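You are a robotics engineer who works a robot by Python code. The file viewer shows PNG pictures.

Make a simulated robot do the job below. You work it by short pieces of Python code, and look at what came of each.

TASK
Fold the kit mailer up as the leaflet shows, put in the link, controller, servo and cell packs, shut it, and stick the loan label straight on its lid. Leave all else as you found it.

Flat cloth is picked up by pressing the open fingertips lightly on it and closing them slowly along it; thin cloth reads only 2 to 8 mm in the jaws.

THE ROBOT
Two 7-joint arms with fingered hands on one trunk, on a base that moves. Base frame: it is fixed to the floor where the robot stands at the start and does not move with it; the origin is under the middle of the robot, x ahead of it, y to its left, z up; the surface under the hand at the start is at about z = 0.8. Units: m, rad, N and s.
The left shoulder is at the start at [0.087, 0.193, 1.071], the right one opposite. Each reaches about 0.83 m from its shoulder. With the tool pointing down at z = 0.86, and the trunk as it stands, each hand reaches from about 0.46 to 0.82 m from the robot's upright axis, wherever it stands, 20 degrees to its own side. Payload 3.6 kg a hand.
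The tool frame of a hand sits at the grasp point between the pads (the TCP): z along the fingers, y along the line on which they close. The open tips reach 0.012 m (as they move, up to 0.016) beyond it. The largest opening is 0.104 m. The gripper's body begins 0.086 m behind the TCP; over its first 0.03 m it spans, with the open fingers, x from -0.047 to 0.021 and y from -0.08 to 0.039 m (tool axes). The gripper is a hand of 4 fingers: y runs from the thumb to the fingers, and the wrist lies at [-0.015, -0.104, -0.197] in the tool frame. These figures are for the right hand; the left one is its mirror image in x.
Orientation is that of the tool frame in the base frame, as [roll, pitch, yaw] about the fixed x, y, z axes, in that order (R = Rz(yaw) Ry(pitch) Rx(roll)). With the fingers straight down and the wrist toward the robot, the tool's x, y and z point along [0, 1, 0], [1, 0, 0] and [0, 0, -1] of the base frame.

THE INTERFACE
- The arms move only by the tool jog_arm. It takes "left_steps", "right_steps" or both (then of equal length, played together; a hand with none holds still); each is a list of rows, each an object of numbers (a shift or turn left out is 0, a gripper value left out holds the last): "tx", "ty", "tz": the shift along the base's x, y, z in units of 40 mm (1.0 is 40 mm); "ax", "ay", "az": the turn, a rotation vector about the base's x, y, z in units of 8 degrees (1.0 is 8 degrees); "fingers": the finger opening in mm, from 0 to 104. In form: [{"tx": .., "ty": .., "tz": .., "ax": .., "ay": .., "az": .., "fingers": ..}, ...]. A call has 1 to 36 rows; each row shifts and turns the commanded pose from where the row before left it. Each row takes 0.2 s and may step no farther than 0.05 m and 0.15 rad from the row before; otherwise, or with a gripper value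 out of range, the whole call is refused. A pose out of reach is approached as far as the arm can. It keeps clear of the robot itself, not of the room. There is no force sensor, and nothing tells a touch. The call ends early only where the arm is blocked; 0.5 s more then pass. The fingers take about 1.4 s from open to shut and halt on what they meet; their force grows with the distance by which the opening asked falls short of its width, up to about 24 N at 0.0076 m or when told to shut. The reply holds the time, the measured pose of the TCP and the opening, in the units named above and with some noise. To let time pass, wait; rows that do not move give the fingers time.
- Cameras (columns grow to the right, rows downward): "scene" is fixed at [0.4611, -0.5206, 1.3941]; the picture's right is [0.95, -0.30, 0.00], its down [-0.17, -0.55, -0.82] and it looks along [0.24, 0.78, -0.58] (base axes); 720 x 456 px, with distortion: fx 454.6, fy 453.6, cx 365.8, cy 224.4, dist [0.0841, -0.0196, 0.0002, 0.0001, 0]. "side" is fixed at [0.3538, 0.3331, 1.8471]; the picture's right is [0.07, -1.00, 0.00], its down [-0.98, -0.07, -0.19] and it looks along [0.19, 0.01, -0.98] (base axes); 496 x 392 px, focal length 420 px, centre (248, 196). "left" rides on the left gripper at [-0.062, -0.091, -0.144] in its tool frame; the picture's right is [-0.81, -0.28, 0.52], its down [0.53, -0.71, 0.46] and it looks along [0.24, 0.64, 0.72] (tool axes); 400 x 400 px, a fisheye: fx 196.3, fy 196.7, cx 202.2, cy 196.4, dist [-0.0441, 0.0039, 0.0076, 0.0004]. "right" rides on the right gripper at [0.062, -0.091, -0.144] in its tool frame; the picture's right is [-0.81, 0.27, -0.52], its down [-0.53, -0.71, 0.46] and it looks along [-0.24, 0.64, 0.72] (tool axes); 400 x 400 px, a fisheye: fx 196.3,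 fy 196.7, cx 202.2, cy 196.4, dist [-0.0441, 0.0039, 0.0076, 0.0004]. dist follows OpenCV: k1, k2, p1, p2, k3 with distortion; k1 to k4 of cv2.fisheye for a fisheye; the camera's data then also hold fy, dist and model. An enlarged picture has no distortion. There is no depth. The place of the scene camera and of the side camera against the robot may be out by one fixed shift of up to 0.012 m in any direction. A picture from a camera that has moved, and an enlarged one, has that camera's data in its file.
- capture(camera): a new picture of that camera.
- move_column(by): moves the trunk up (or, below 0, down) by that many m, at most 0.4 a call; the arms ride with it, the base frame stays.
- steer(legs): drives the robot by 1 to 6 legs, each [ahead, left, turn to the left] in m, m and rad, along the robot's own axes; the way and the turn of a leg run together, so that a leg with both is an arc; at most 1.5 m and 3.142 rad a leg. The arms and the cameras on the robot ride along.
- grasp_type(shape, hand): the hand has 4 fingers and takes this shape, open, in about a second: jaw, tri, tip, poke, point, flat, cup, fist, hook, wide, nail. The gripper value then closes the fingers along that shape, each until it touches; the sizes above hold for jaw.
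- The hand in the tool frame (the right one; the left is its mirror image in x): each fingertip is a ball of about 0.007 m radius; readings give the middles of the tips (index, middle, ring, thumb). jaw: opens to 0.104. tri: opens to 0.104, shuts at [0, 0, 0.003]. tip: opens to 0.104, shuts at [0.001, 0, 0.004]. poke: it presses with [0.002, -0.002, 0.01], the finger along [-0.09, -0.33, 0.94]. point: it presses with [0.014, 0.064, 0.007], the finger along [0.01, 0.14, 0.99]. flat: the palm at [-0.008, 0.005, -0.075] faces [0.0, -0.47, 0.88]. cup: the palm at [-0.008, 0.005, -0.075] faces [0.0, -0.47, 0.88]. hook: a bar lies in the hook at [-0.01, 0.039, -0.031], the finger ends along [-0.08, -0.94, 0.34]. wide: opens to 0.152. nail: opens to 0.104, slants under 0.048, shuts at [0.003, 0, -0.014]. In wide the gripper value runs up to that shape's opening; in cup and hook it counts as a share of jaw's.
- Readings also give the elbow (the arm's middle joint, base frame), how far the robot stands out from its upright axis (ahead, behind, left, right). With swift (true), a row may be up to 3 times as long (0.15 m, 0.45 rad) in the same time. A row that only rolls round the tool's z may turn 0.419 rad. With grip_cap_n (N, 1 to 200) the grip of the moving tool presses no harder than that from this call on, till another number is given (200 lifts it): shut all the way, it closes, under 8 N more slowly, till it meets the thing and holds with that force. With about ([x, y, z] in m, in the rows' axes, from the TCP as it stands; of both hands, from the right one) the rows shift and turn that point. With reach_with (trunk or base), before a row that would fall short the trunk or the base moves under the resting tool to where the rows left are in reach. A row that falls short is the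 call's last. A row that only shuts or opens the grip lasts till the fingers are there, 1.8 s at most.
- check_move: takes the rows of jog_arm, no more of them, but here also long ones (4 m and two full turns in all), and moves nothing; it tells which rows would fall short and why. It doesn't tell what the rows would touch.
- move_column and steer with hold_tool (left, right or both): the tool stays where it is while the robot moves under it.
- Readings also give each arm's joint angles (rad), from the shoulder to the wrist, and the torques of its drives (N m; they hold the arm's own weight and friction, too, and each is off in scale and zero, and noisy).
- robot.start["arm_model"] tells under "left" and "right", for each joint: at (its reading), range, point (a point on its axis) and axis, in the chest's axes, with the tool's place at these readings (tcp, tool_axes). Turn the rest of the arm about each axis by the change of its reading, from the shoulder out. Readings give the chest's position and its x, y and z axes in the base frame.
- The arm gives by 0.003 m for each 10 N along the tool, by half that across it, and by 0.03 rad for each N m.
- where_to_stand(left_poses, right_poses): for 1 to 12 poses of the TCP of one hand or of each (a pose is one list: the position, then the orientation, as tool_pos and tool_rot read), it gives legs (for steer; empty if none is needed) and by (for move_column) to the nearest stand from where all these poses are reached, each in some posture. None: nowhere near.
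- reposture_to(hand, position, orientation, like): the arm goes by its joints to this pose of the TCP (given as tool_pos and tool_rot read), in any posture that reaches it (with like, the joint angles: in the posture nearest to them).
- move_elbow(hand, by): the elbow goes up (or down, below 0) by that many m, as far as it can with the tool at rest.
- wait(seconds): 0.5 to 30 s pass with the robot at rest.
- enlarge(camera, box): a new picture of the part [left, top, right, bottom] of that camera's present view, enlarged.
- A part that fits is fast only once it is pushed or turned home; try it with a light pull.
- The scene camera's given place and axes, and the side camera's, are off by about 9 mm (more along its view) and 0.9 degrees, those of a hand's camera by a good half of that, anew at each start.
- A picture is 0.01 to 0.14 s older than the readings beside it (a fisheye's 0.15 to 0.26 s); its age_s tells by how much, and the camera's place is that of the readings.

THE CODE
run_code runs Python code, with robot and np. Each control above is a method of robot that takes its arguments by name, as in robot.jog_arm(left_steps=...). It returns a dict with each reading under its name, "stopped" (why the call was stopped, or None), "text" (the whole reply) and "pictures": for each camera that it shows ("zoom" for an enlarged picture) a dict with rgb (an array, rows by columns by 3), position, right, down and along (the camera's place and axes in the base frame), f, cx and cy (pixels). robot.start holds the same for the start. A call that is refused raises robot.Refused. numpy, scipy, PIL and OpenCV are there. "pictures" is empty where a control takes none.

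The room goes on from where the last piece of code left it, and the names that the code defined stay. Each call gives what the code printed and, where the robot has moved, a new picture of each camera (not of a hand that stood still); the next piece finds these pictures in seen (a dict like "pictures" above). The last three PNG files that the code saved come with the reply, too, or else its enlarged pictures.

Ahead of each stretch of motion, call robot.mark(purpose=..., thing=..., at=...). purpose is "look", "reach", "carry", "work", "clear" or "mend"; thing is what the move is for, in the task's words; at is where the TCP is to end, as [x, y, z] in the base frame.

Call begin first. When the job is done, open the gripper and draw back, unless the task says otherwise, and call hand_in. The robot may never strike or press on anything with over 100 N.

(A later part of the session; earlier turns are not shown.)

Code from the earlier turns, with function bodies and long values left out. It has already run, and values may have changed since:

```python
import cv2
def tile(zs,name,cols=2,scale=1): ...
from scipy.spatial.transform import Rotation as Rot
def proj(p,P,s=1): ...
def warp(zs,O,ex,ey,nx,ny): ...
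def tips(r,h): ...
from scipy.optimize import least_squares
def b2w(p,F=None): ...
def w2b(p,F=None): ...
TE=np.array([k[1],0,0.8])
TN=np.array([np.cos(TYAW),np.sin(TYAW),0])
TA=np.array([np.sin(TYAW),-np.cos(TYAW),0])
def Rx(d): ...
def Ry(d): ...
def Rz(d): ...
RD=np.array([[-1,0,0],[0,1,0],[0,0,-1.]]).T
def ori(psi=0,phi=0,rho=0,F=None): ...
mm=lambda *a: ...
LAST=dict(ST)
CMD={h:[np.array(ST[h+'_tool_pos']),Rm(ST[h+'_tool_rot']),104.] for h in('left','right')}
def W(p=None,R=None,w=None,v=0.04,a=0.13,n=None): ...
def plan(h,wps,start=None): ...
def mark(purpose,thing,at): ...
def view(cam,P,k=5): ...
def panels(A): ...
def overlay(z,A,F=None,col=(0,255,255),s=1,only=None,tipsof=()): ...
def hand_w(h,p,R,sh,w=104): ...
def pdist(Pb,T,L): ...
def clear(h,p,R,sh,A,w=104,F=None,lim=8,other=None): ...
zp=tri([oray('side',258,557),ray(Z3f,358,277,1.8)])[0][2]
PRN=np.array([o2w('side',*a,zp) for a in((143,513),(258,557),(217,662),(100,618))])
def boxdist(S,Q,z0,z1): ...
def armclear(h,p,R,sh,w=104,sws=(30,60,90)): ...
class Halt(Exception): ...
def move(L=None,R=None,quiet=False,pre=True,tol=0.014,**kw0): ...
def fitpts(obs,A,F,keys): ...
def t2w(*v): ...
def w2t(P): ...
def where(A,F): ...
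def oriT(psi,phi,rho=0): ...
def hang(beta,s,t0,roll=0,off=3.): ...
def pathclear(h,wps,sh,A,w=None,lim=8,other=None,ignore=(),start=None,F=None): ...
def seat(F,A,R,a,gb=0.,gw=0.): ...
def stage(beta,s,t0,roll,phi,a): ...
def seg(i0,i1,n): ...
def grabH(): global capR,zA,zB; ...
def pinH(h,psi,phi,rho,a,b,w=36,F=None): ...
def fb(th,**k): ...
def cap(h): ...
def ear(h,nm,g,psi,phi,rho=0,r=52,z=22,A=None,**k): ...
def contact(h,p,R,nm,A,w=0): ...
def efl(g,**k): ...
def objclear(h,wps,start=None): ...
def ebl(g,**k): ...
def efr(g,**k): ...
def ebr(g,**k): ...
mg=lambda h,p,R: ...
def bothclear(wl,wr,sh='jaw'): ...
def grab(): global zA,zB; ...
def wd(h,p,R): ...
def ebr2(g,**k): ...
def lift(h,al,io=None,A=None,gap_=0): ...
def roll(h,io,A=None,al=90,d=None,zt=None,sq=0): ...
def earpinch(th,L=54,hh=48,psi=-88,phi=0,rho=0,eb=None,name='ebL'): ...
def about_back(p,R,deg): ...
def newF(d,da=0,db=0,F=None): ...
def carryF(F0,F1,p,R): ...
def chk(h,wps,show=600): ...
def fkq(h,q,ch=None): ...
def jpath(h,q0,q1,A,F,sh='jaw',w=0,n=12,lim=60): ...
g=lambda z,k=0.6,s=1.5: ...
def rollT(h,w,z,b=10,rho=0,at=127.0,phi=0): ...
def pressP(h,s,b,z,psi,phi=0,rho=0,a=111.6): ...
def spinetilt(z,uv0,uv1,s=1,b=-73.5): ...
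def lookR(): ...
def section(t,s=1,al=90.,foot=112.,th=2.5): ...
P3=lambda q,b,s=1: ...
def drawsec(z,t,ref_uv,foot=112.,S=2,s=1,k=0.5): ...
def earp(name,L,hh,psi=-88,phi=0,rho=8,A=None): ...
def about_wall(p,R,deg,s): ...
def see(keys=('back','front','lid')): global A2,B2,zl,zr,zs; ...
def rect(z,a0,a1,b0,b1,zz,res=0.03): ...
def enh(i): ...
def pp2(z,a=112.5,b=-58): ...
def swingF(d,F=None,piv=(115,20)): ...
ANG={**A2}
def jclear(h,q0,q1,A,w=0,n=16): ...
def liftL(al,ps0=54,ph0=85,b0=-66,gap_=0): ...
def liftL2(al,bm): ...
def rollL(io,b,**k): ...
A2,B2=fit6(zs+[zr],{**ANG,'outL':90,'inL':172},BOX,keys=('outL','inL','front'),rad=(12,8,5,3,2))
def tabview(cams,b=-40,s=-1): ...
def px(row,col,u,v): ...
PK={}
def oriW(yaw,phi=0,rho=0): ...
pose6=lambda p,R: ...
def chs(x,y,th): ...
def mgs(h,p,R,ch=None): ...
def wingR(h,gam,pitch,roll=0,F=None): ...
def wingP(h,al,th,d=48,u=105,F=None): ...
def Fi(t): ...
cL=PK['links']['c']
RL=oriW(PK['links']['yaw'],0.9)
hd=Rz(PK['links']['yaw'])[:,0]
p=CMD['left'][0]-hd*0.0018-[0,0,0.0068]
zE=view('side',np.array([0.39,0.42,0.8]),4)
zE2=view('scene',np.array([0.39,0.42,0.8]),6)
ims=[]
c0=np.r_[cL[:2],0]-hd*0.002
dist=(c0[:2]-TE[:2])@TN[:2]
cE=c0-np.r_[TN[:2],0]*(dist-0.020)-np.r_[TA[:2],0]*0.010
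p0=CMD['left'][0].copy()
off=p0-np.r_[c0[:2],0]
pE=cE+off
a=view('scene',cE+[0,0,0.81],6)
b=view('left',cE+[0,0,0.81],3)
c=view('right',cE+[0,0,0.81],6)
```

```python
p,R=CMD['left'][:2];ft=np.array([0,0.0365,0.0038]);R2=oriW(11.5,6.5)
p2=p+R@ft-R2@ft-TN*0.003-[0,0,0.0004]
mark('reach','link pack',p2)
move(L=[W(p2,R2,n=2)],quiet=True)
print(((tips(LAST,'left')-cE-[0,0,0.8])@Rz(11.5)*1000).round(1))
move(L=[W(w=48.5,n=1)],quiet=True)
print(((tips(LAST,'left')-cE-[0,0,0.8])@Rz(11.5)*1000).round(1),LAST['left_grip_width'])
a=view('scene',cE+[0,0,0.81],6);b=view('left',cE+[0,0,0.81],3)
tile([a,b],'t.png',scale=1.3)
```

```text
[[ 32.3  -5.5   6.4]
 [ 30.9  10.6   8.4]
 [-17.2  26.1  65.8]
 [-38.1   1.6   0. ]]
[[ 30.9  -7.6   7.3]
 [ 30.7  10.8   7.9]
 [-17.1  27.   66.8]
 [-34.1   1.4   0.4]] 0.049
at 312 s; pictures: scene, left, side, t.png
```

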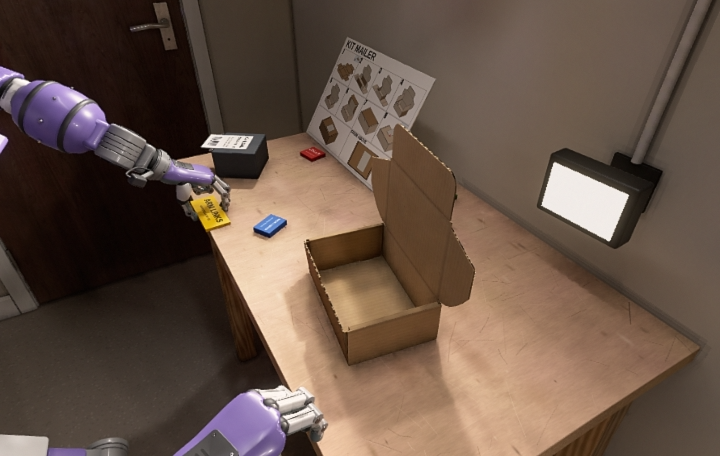

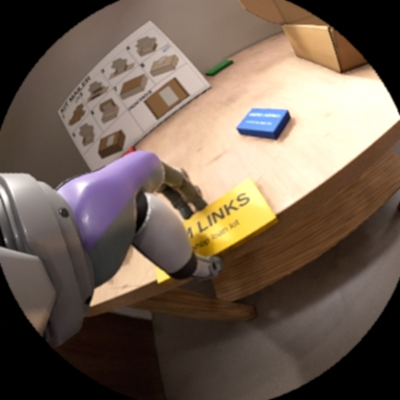

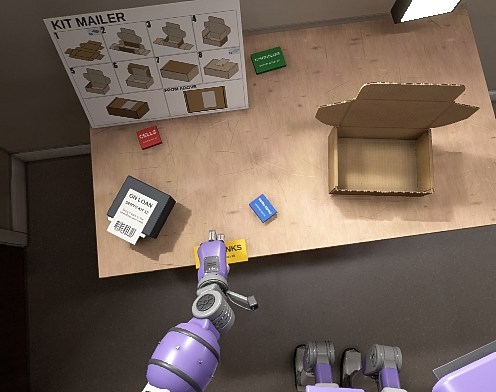

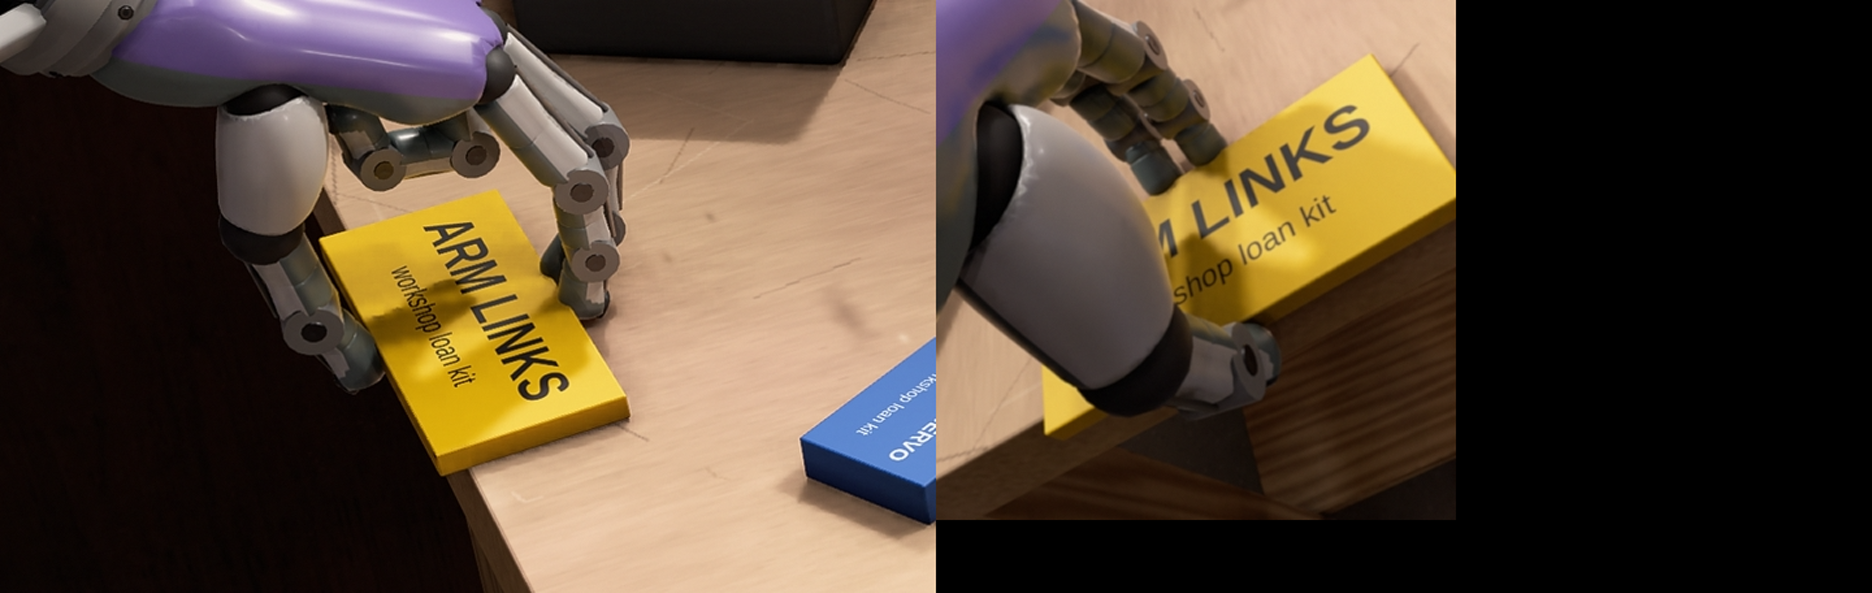

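```python
move(L=[W(w=45,n=1)],quiet=True)
print(((tips(LAST,'left')-cE-[0,0,0.8])@Rz(11.5)*1000).round(1),LAST['left_grip_width'])
p=CMD['left'][0].copy()
mark('carry','link pack',b2w(mm(-30,15,16)))
move(L=[W(p+[0,0,0.005],n=1),W(p+[0,0,0.013],n=1),W(p+TN*0.012+[0,0,0.02],n=1)])
print(((tips(LAST,'left')-cE-[0,0,0.8])@Rz(11.5)*1000).round(1),LAST['left_grip_width'])
a=view('scene',cE+[0,0,0.83],6);b=view('left',cE+[0,0,0.83],3)
tile([a,b],'t.png',scale=1.3)
```

```text
[[ 31.7  -8.3   7.7]
 [ 31.6  10.1   8.3]
 [-14.3  25.8  72. ]
 [-33.2   0.7   0.8]] 0.0493
left box [-392.3 -228.    25.5] err(box) [-0.4 -0.3 -1.2] rot err [-0.1  0.1  0.2] w 0.0491 q [ 1.38  1.9  -1.19  2.27  0.74 -0.63  1.15]
t 313.6 stopped None
[[ 41.2  -6.2  25. ]
 [ 42.2  10.4  25.3]
 [ -2.2  26.3  89.5]
 [-22.9   1.6  18.8]] 0.0491
at 314 s; pictures: scene, left, side, t.png
```

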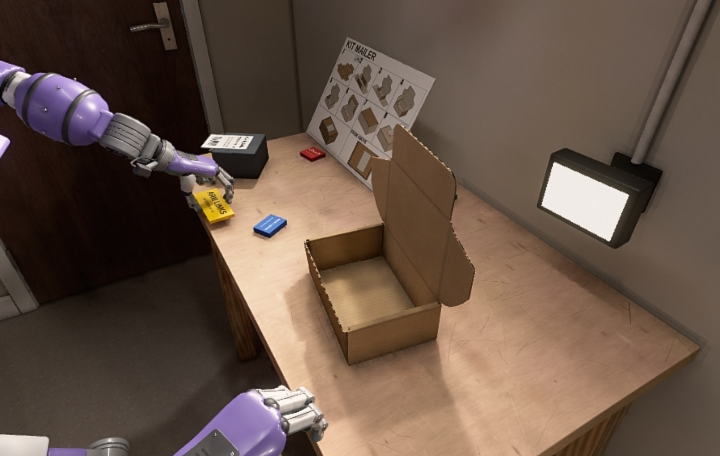

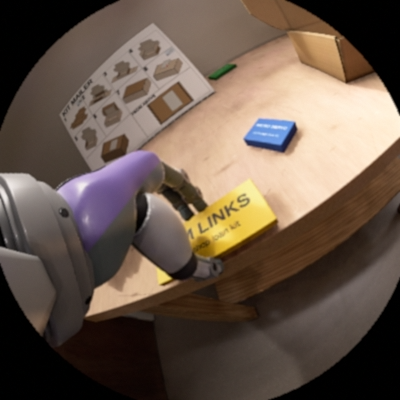

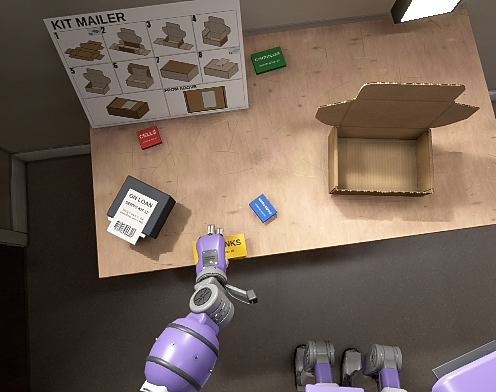

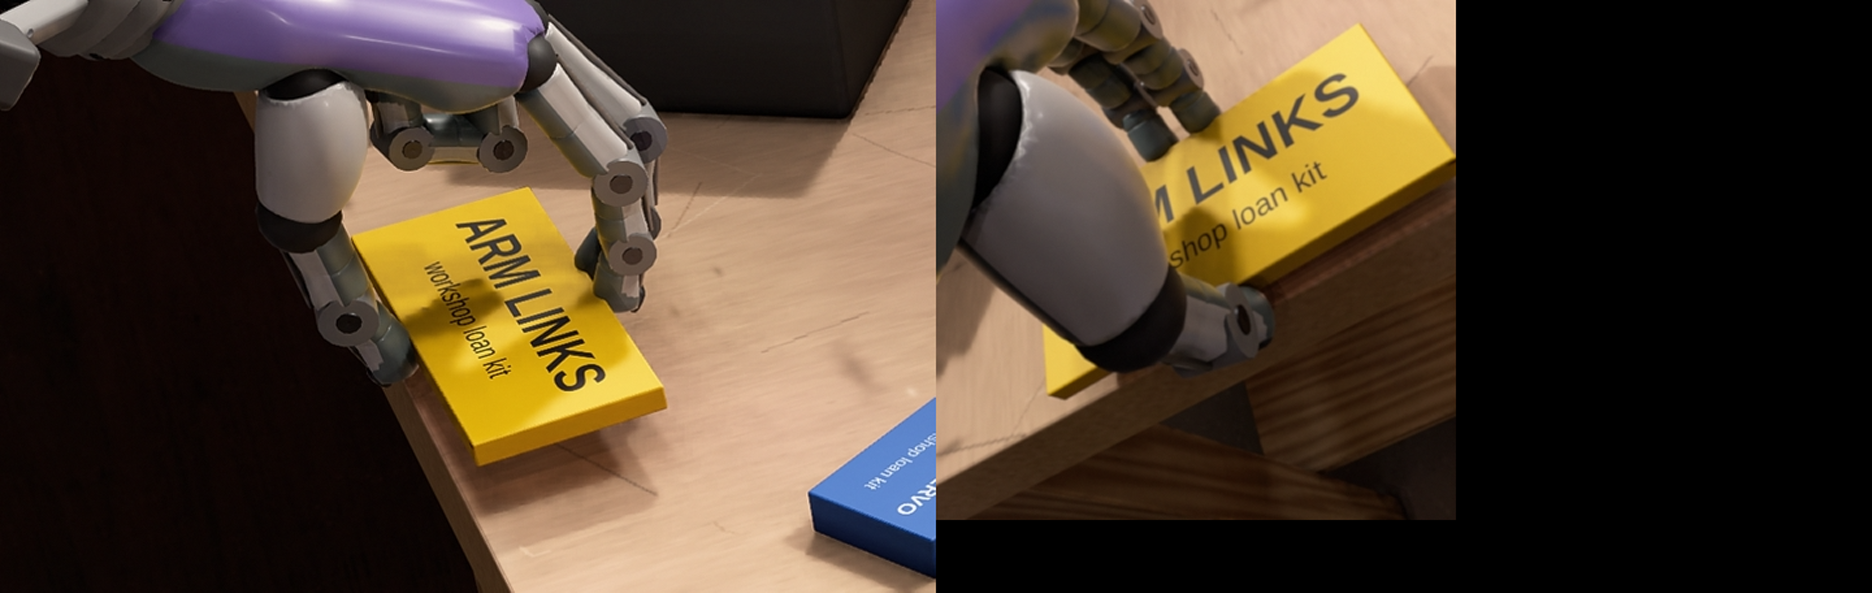

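```python
see(keys=('back','front','lid','wingL','wingR'));BOX=B2;ANG.update({k:float(A2[k]) for k in('wingL','wingR')})
tg=b2w(mm(-28,10,24))
wl=[W([0.45,0.41,0.865],oriW(8,6),v=0.035),W([0.53,0.32,0.915],oriW(2,5)),W(b2w(mm(-130,-30,122)),ori(-2,4)),W(b2w(mm(-55,-6,120)),ori(0,3)),W(b2w(mm(-30,4,98)),ori(0,2),v=0.03),W(b2w(mm(-28,9,50)),ori(0,1),v=0.03),W(tg,ori(0,0),v=0.015)]
pathclear('left',wl,'jaw',ANG,w=55,lim=14);print(objclear('left',wl),[mg('left',w['p'],w['R']) for w in wl])
mark('carry','link pack',b2w(mm(-28,10,15)))
move(L=wl)
print((w2b(tips(LAST,'left'))*1000).round(1))
a=view('scene',tg,4);b=view('side',tg,5);c=view('left',tg,2)
tile([a,b,c],'t.png',scale=0.9,cols=3)
```

```text
box [659.1  40.8] -87.6 {'back': 89.5, 'front': 84.0, 'lid': -1.5, 'wingL': 5.0, 'wingR': 0.6}
left worst {'lid': (8.9, (11,), 17), 'back': (7.8, (11,), 18), 'base': (10.8, (1,), 18), 'table': (12.8, (1,), 18)}
67.7 [0.3, 0.42, 0.71, 0.7, 0.72, 0.79, 0.82]
left box [-27.9  11.3  23.8] err(box) [ 0.1  1.3 -0.2] rot err [ 0.2  0.1 -0. ] w 0.0442 q [ 1.74  0.37 -1.06  1.42  0.6  -1.42  0.9 ]
t 317.8 stopped None
[[-18.7  40.4  19.9]
 [-35.8  41.3  20.7]
 [-53.    2.7  79.3]
 [-28.2 -18.6  20.3]]
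at 318 s; pictures: scene, left, side, t.png
```

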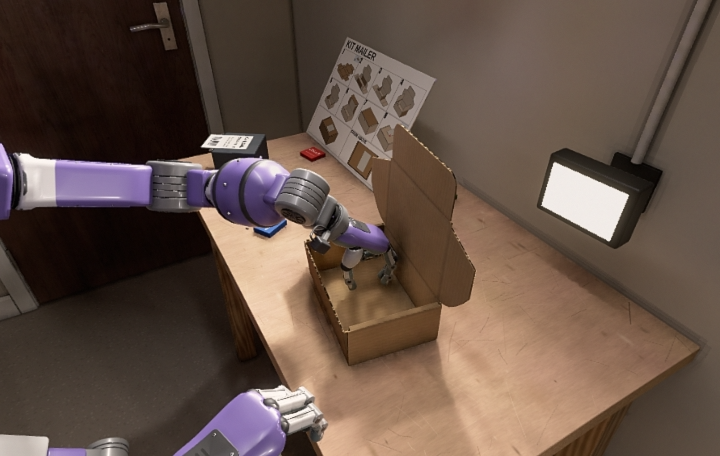

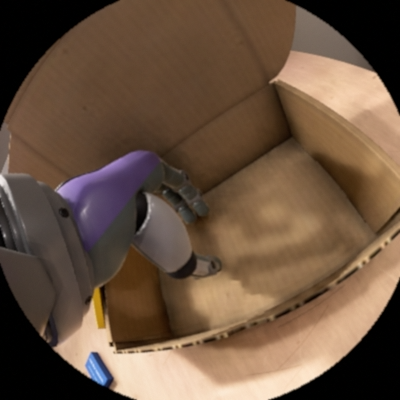

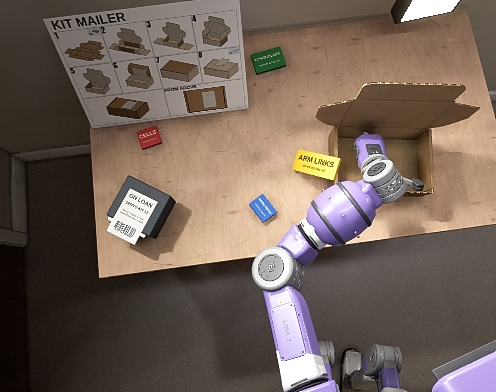

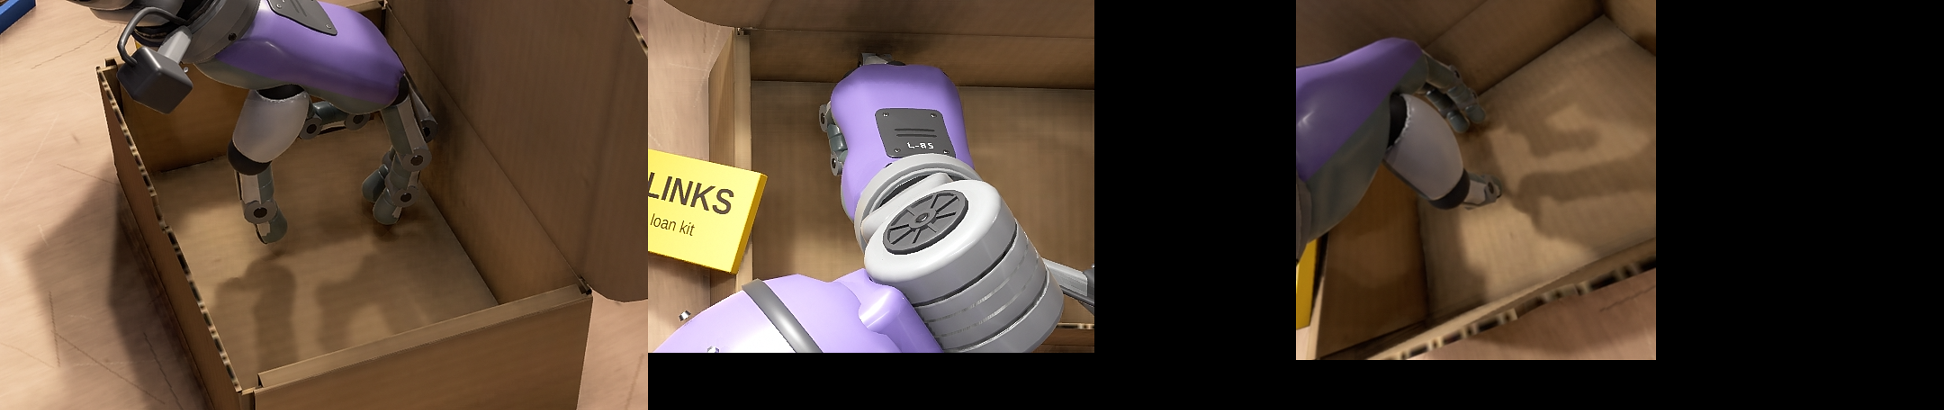

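```python
P0=b2w(mm(-160,-20,45))
Z1=view('side',P0,6);Z2=view('left',P0,3);Z3=view('right',P0,6);Z4=view('scene',P0,6)
tile([Z1,Z2,Z3,Z4],'t.png',scale=1.3,cols=2)
```

```text
at 318 s; pictures: t.png
```

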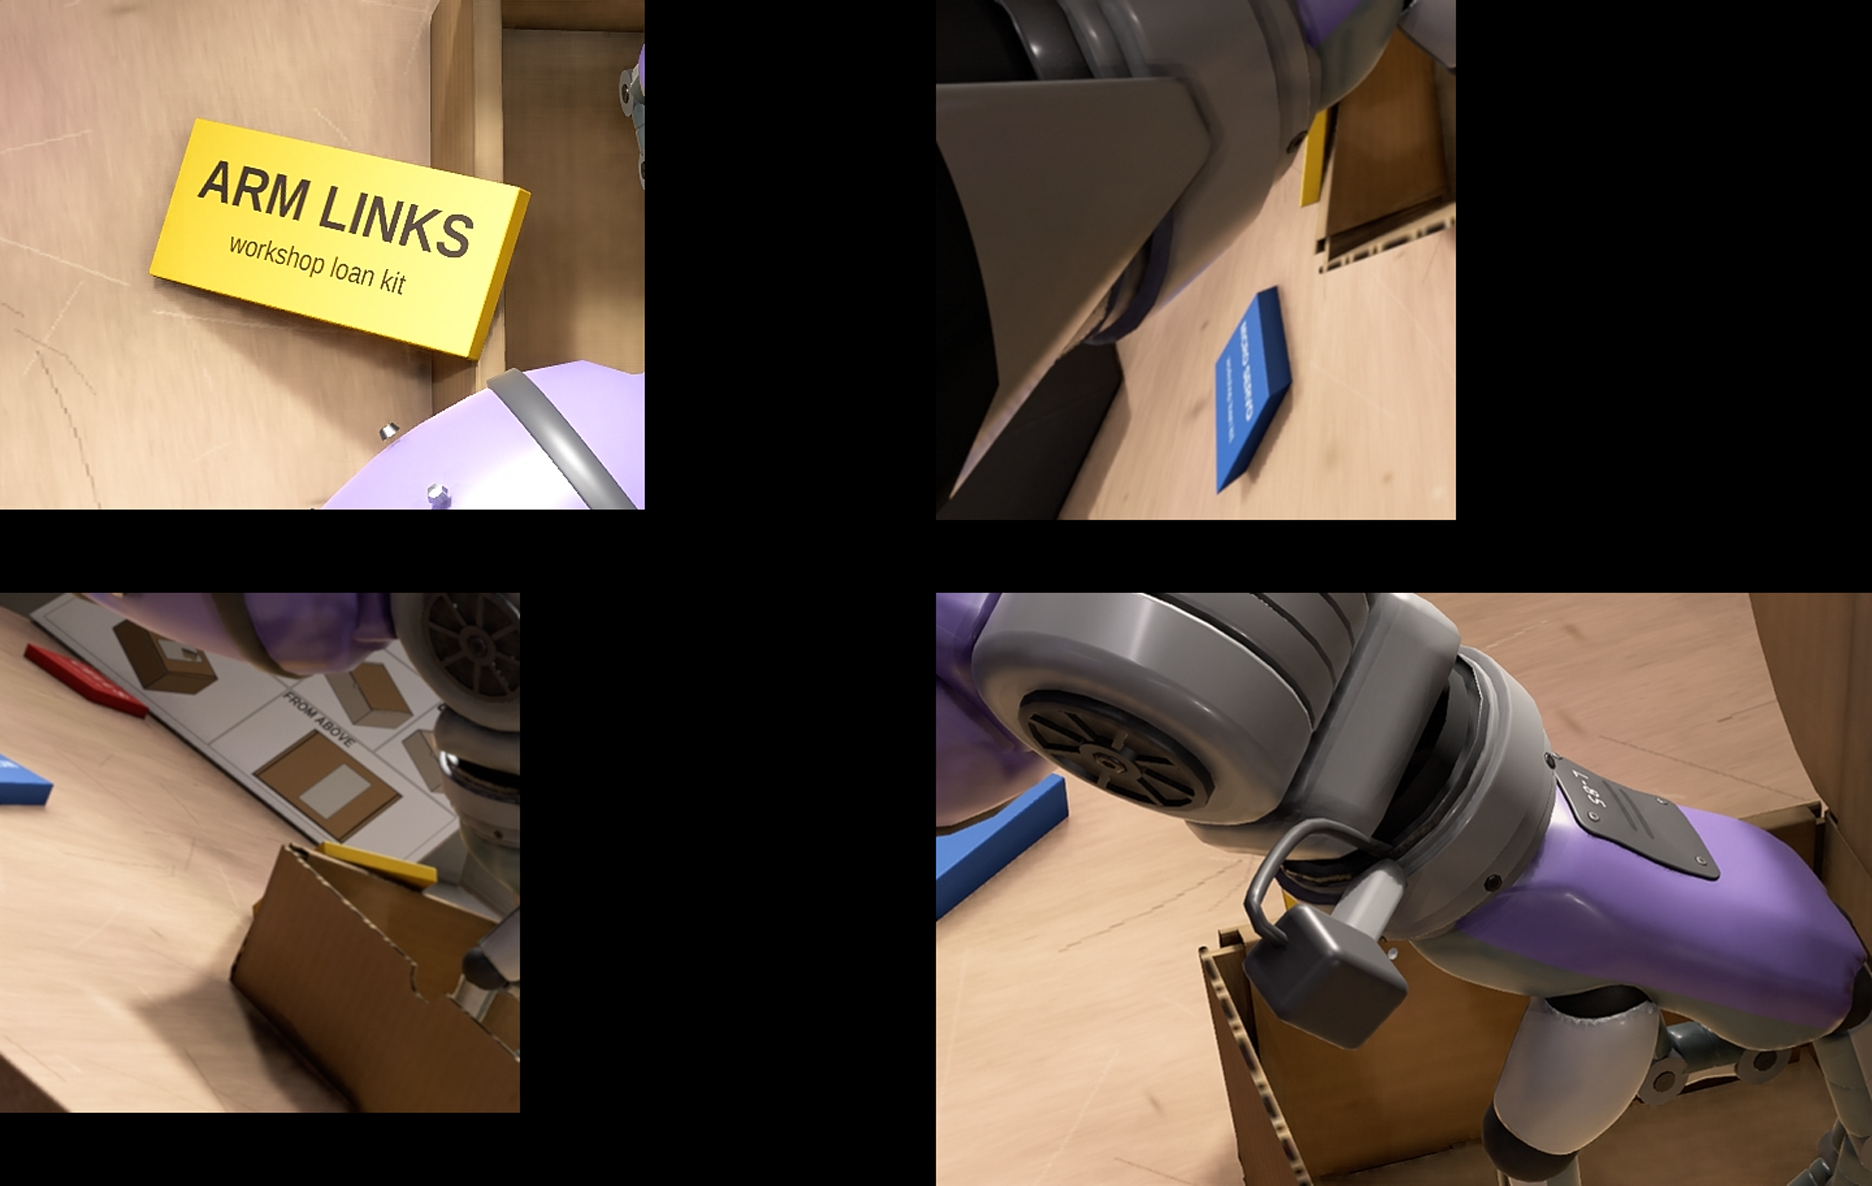

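```python
LL,LW,LH=0.1296,0.0544,0.007
def pkc(x,i,j,k): return x[:3]+Rot.from_rotvec(x[3:]).as_matrix()@np.array([i*LL/2,j*LW/2,k*LH/2])   # x along length (to right), y to back, z top
obs=[(Z1,(196,118),(-1,1,1)),(Z1,(521,188),(1,1,1)),(Z1,(470,356),(1,-1,1)),(Z1,(150,272),(-1,-1,1)),(Z1,(530,191),(1,1,-1)),(Z1,(478,360),(1,-1,-1)),(Z3,(325,843-592.8),(1,-1,1)),(Z3,(436,868-592.8),(1,1,1)),(Z3,(436,884-592.8),(1,1,-1))]
def res(x): return np.concatenate([(proj(z,pkc(x,*c))[0]-np.array(uv)/1.3)*(1 if z is Z1 else 0.4) for z,uv,c in obs]+[[(pkc(x,-1,j,-1)[2]-0.8)*2000] for j in(-1,1)])
x0=np.r_[P0,Rot.from_matrix(BOX[1]@Rz(-12)@Rot.from_rotvec([0,-0.65,0]).as_matrix()).as_rotvec()]
sol=least_squares(res,x0);xP=sol.x;print(sol.fun.round(1));RP=Rot.from_rotvec(xP[3:]).as_matrix()
print((w2b(xP[:3])*1000).round(1),(BOX[1].T@RP).round(3));print([(w2b(pkc(xP,i,j,-1))*1000).round(1) for i in(-1,1) for j in(-1,1)])
```

```text
[ 3.2  4.   1.  -1.2 -3.8 -3.7 -2.1  1.9  2.4  1.8 -1.4 -2.1 -1.1  1.8 -1.1  5.2 -1.2  4.  -6.7 10.4]
[-157.1  -12.2   44.1] [[ 0.705  0.307 -0.639]
 [-0.335  0.939  0.081]
 [ 0.625  0.157  0.765]]
[array([-209. ,  -16.2,   -3.3]), array([-192.2,   34.8,    5.2]), array([-117.6,  -59.7,   77.6]), array([-100.8,   -8.6,   86.2])]
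at 318 s; pictures: none, as the robot has not moved
```

```python
def res(x): return np.concatenate([(proj(z,pkc(x,*c))[0]-np.array(uv)/1.3)*(1 if z is Z1 else 0.4) for z,uv,c in obs]+[[(pkc(x,-1,-1,-1)[2]-0.8)*2000]])
sol=least_squares(res,xP);xP=sol.x;print(sol.fun.round(1));RP=Rot.from_rotvec(xP[3:]).as_matrix()
print((w2b(xP[:3])*1000).round(1),(BOX[1].T@RP).round(3));print([(w2b(pkc(xP,i,j,-1))*1000).round(1) for i in(-1,1) for j in(-1,1)])
Rg0=RP@RD;print('RD',RD)
for rho in(0,-10,-20,-30,10):
  for s in(-0.01,0,0.01):
    R=RP@Ry(rho)@RD;tc=xP[:3]+RP@[s,0,-0.004];p=tc-R@[0,0,0.0035]
    print(rho,s,'z',(BOX[1].T@R[:,2]).round(2),clear('left',p,R,'jaw',ANG,w=72,lim=20),mg('left',p,R),round(wd('left',p,R),2))
```

```text
[ 0.2 -0.6 -1.  -1.  -1.3 -0.1 -0.1  0.6  0.9  0.5  1.5 -0.1 -1.4  0.2 -1.1  0.9 -0.8 -0.2  0.3]
[-157.9  -13.1   49.3] [[ 0.704  0.257 -0.662]
 [-0.349  0.937 -0.007]
 [ 0.618  0.236  0.75 ]]
[array([-208.2,  -15.9,    0.2]), array([-194.2,   35.1,   13. ]), array([-116.9,  -61.1,   80.3]), array([-102.9,  -10.2,   93.1])]
RD [[-1.  0.  0.]
 [ 0.  1.  0.]
 [ 0.  0. -1.]]
0 -0.01 z [ 0.66  0.01 -0.75] {} 1.12 0.5
0 0 z [ 0.66  0.01 -0.75] {('ebL', 0): 16.9, ('outL', 0): 14.4} 1.1 0.5
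0 0.01 z [ 0.66  0.01 -0.75] {('ebL', 0): 9.9, ('ebL', 10): 19.8, ('outL', 0): 7.4, ('outL', 1): 18.2, ('outL', 10): 16.1, ('inL', 0): 13.4} 1.06 0.49
-10 -0.01 z [ 0.77 -0.05 -0.63] {} 0.97 0.53
-10 0 z [ 0.77 -0.05 -0.63] {('ebL', 0): 17.6, ('outL', 0): 15.1} 0.98 0.52
-10 0.01 z [ 0.77 -0.05 -0.63] {('ebL', 0): 10.6, ('ebL', 1): 19.3, ('outL', 0): 8.1, ('outL', 1): 16.8, ('outL', 10): 18.9, ('inL', 0): 14.1} 0.98 0.51
-20 -0.01 z [ 0.86 -0.11 -0.49] {} 0.88 0.55
-20 0 z [ 0.86 -0.11 -0.49] {('ebL', 0): 18.5, ('outL', 0): 16.0} 0.9 0.54
-20 0.01 z [ 0.86 -0.11 -0.49] {('ebL', 0): 11.4, ('ebL', 1): 17.6, ('outL', 0): 8.9, ('outL', 1): 15.1, ('inL', 0): 14.9} 0.92 0.54
-30 -0.01 z [ 0.93 -0.17 -0.34] {('table', 2): 19.6} 0.7 0.57
-30 0 z [ 0.93 -0.17 -0.34] {('ebL', 0): 19.3, ('outL', 0): 16.8} 0.72 0.57
-30 0.01 z [ 0.93 -0.17 -0.34] {('ebL', 0): 12.3, ('ebL', 1): 15.9, ('outL', 0): 9.8, ('outL', 1): 13.4, ('inL', 0): 15.8, ('inL', 1): 19.4} 0.74 0.56
10 -0.01 z [ 0.53  0.07 -0.85] {} 1.01 0.48
10 0 z [ 0.53  0.07 -0.85] {('ebL', 0): 16.3, ('outL', 0): 13.8, ('inL', 0): 19.8} 0.98 0.47
10 0.01 z [ 0.53  0.07 -0.85] {('ebL', 0): 9.3, ('ebL', 10): 17.4, ('outL', 0): 6.8, ('outL', 1): 19.4, ('outL', 10): 13.2, ('inL', 0): 12.8, ('inL', 10): 19.2} 0.94 0.47
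at 318 s; pictures: none, as the robot has not moved
```

```python
Rg=RP@Rx(0.6)@RD;tc=xP[:3]+RP@[-0.003,0,-0.002];pg=tc-Rg@[0,0,0.0033]
def slerpR(Ra,Rb,t): return Rot.from_rotvec(Rot.from_matrix(Rb@Ra.T).as_rotvec()*t).as_matrix()@Ra
R0=CMD['left'][1]
wl=[W(b2w(mm(-30,2,70)),w=46,v=0.03),W(b2w(mm(-45,-8,115)),slerpR(R0,Rg,0.15),w=50),W(b2w(mm(-105,-16,130)),slerpR(R0,Rg,0.55),w=60),W(b2w(mm(-170,-14,112)),slerpR(R0,Rg,0.95),w=68),W(pg-Rg[:,2]*0.028,Rg,w=68,v=0.025)]
pathclear('left',wl[1:],'jaw',ANG,lim=14,start=(wl[0]['p'],R0,46))
def packdist(h,p,R,w):
    S,r_,g_=hand_w(h,p,R,'jaw',w);L=(S-xP[:3])@RP;d=np.maximum(abs(L)-[LL/2,LW/2,LH/2],0);return (np.linalg.norm(d,axis=1)*1000-r_).min()
print([round(packdist('left',*s)) for s in plan('left',wl)])
mark('mend','link pack',pg)
move(L=wl)
Z1=view('side',xP[:3],6);Z2=view('left',xP[:3],2.5);Z4=view('scene',xP[:3],6)
def drawpk(z,x):
    im=overlay(z,{},only=['x'],tipsof=['left'])
    for k in(1,-1):
        Q=np.array([pkc(x,i,j,k) for i,j in((-1,-1),(1,-1),(1,1),(-1,1))]);cv2.polylines(im,[(proj(z,Q)*16).astype(np.int32)],True,(0,0,255),1,cv2.LINE_AA,4)
    return im
print(((tips(LAST,'left')-xP[:3])@RP*1000).round(1))
tile([drawpk(z,xP) for z in(Z1,Z2,Z4)],'t.png',scale=0.9,cols=3)
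```

```text
left worst {}
[53, 60, 49, 45, 38, 33, 28, 24, 32, 42, 30, 19]
left box [-179.2  -12.7   70.3] err(box) [ 0.3 -0.2  1. ] rot err [ 0.1 -0.1  0.2] w 0.068 q [ 1.32  0.81 -0.45  1.4   1.65 -0.96 -0.02]
t 320.7 stopped None
[[  6.6  41.5  26.6]
 [-10.1  41.5  26.7]
 [-27.2  -9.4  85.2]
 [ -1.8 -41.8  26.3]]
at 321 s; pictures: scene, left, side, t.png
```

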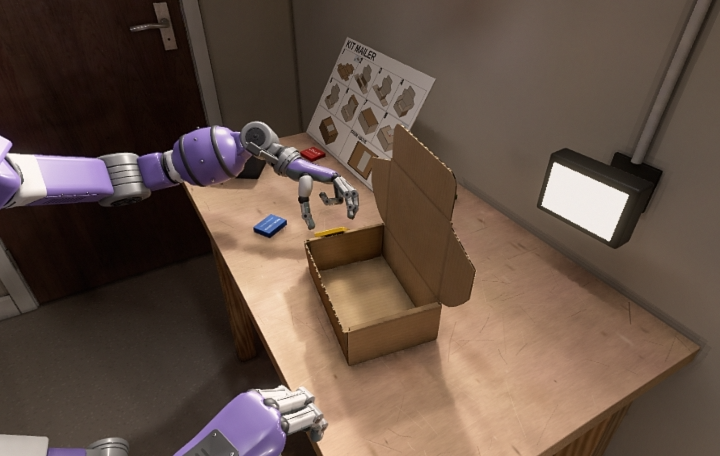

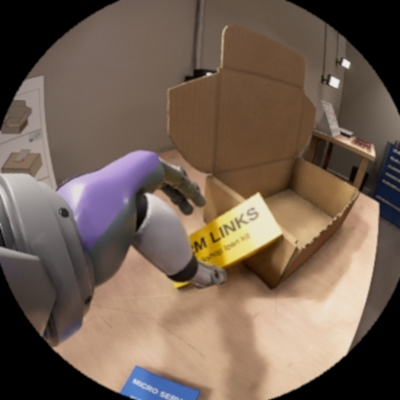

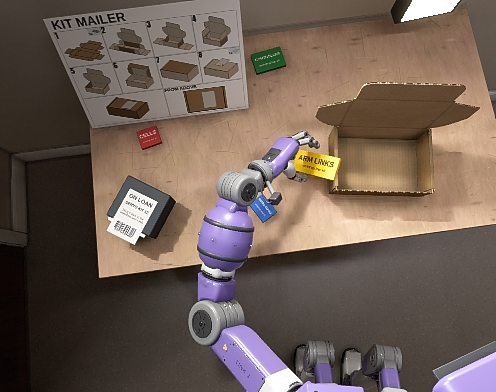

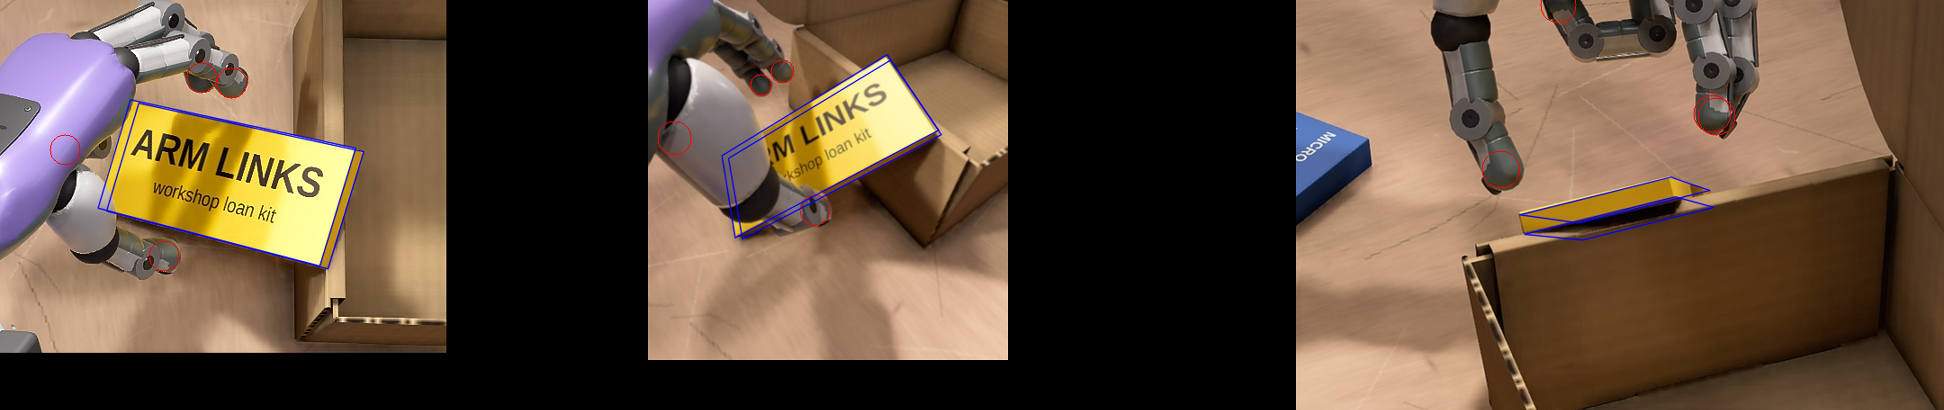

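```python
pg2=pg+Rg[:,2]*0.001
move(L=[W(pg2-Rg[:,2]*0.008,w=66,n=1),W(pg2,w=62,n=1)],quiet=True)
print(((tips(LAST,'left')-xP[:3])@RP*1000).round(1))
move(L=[W(w=43,n=1)])
print(((tips(LAST,'left')-xP[:3])@RP*1000).round(1))
Z1=view('side',xP[:3],6);Z2=view('left',xP[:3],3.5);Z4=view('scene',xP[:3],6)
tile([drawpk(z,xP) for z in(Z1,Z2)],'t.png',scale=1.8,cols=2)
```

```text
[[  6.9  40.5  -3.5]
 [-10.1  39.   -3.5]
 [-26.8  -6.4  55.6]
 [ -1.7 -36.   -3.7]]
left box [-159.1  -11.3   48.1] err(box) [1.1 0.7 0.5] rot err [-0.  -0.1  0.1] w 0.0469 q [ 1.3   0.78 -0.5   1.41  1.63 -0.9  -0.01]
t 322.8 stopped None
[[  5.6  32.6  -4.1]
 [-11.4  32.9  -3.3]
 [-27.5  -7.   59.9]
 [ -2.3 -31.3  -3.4]]
at 323 s; pictures: scene, left, side, t.png
```

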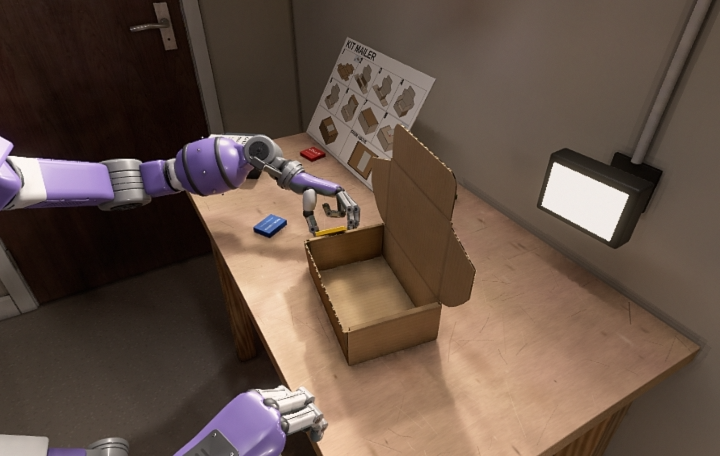

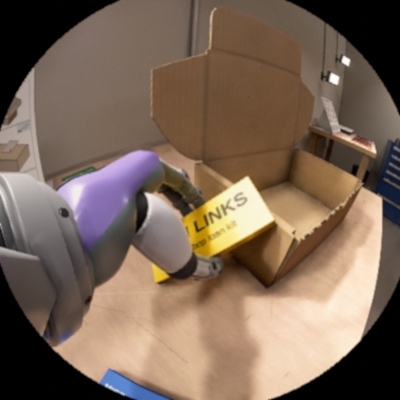

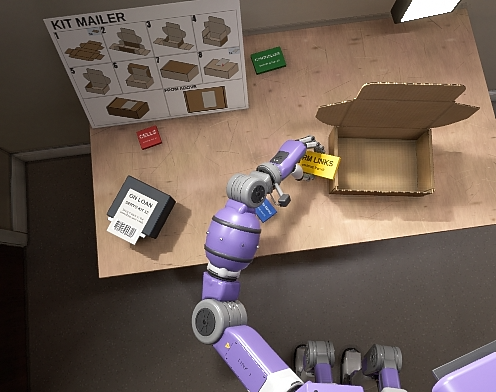

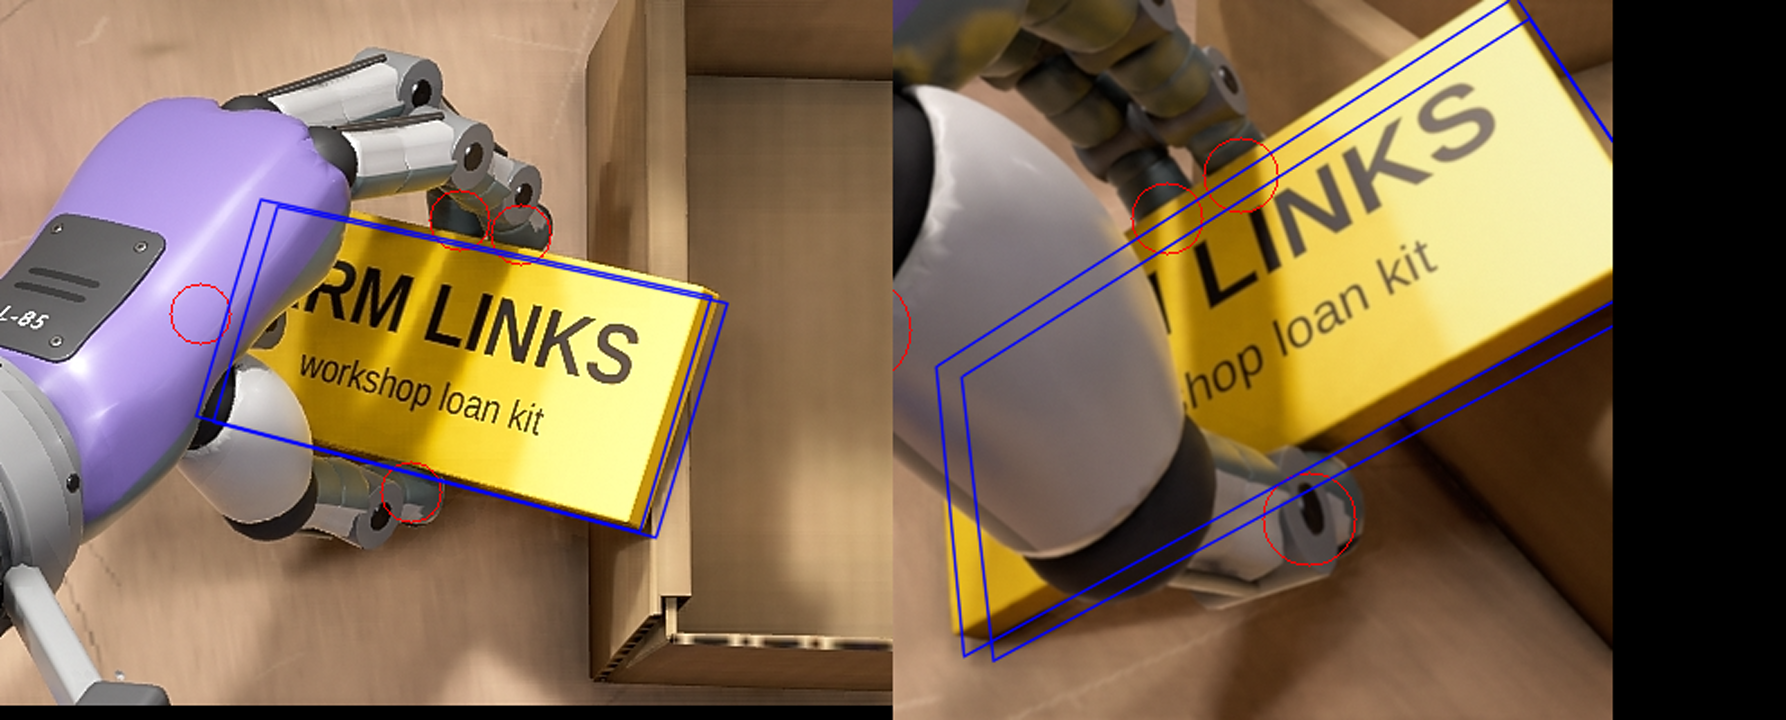

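```python
R0=CMD['left'][1];Rf=ori(0,0);p0=CMD['left'][0]
wl=[W(p0+BOX[1]@mm(-2,0,14),slerpR(R0,Rf,0.1)),W(b2w(mm(-152,-8,88)),slerpR(R0,Rf,0.5)),W(b2w(mm(-118,-2,110)),slerpR(R0,Rf,0.9)),W(b2w(mm(-70,3,112)),Rf,v=0.03),W(b2w(mm(-34,6,102)),v=0.03),W(b2w(mm(-27,8,75)),v=0.03),W(b2w(mm(-27,9,24)),v=0.026)]
pathclear('left',wl,'jaw',ANG,w=50,lim=12)
loc=(np.array([pkc(xP,i,j,-1) for i in np.linspace(-1,1,27) for j in(-1,1)])-p0)@R0;pn=panels(ANG)
print([round(min(pdist(w2b(p+loc@R.T)*1000,*pn[k]).min() for k in('outL','inL','front','back','lid','wingL'))) for p,R,w in plan('left',wl)])
mark('carry','link pack',b2w(mm(-27,9,15)))
move(L=wl)
print((w2b(tips(LAST,'left'))*1000).round(1))
a=view('scene',tg,4);c=view('left',tg,2)
tile([a,c],'t.png',scale=1.2,cols=2)
```

```text
left worst {'lid': (11.1, (11,), 12), 'base': (10.8, (1,), 13), 'back': (10.2, (11,), 13)}
[7, 8, 10, 14, 15, 19, 25, 25, 27, 22, 23, 22, 22, 22]
left box [-26.9   9.7  22.2] err(box) [ 0.1  0.7 -1.8] rot err [ 0.1  0.2 -0. ] w 0.0477 q [ 1.74  0.37 -1.07  1.43  0.61 -1.42  0.91]
t 326.1 stopped None
[[-19.1  41.2  17.8]
 [-36.1  41.5  18.7]
 [-51.5   5.4  88.8]
 [-27.4 -24.2  19. ]]
at 326 s; pictures: scene, left, side, t.png
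```

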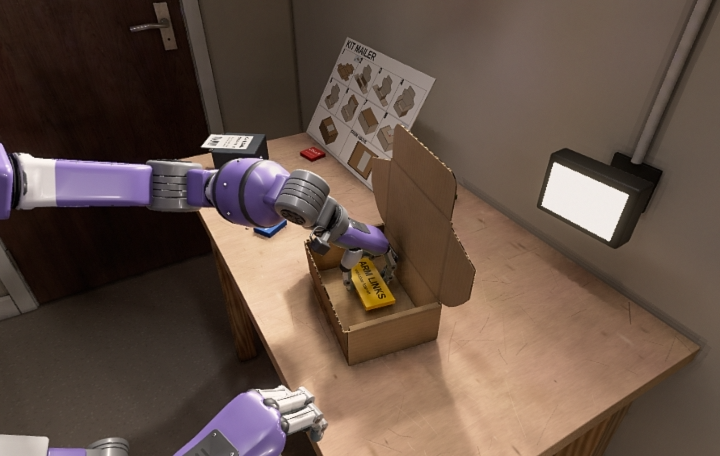

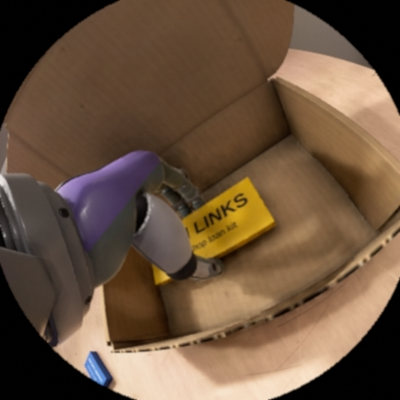

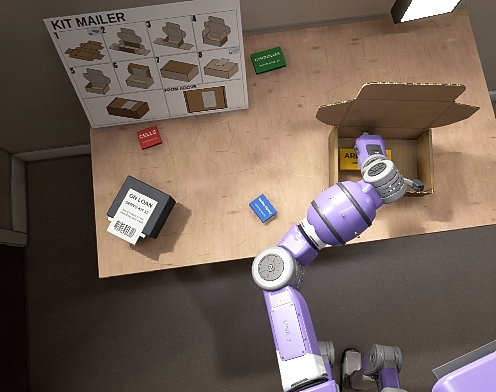

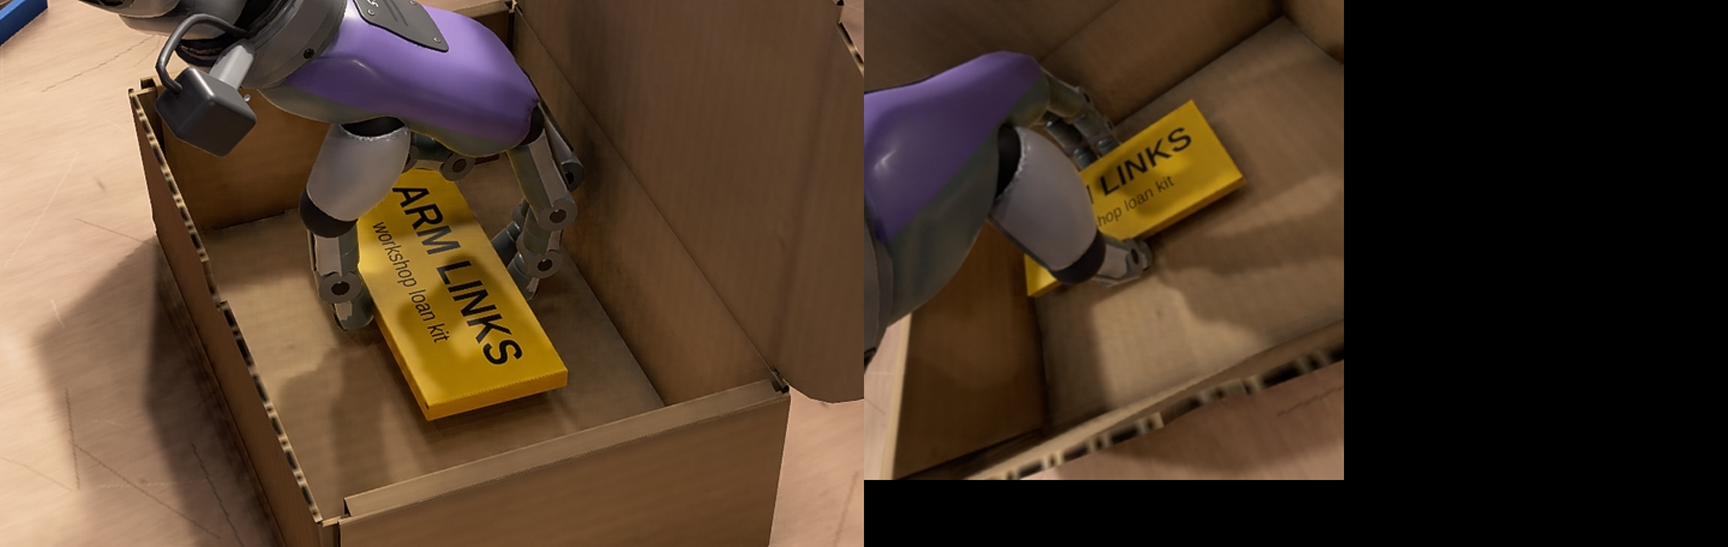

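```python
move(L=[W(b2w(mm(-27,9,16.6)),n=1)],quiet=True)
mark('clear','link pack',b2w(mm(-30,4,105)))
move(L=[W(w=62,n=1)])
print((w2b(tips(LAST,'left'))*1000).round(1))
a=view('scene',tg,4)
ZL1=view('side',np.array([0.87,0.38,0.95]),2.5);ZL2=view('scene',np.array([0.87,0.38,0.95]),2.5)
tile([a,ZL1,ZL2],'t.png',scale=0.9,cols=3)
```

```text
left box [-26.6  10.2  15.8] err(box) [ 0.4  1.2 -0.8] rot err [ 0.1  0.1 -0.2] w 0.0628 q [ 1.73  0.37 -1.08  1.42  0.6  -1.41  0.91]
t 327.9 stopped None
[[-17.4  48.2  12.2]
 [-35.1  48.2  11.6]
 [-51.5   3.   72.7]
 [-26.4 -29.5  12.4]]
at 328 s; pictures: scene, left, side, t.png
```

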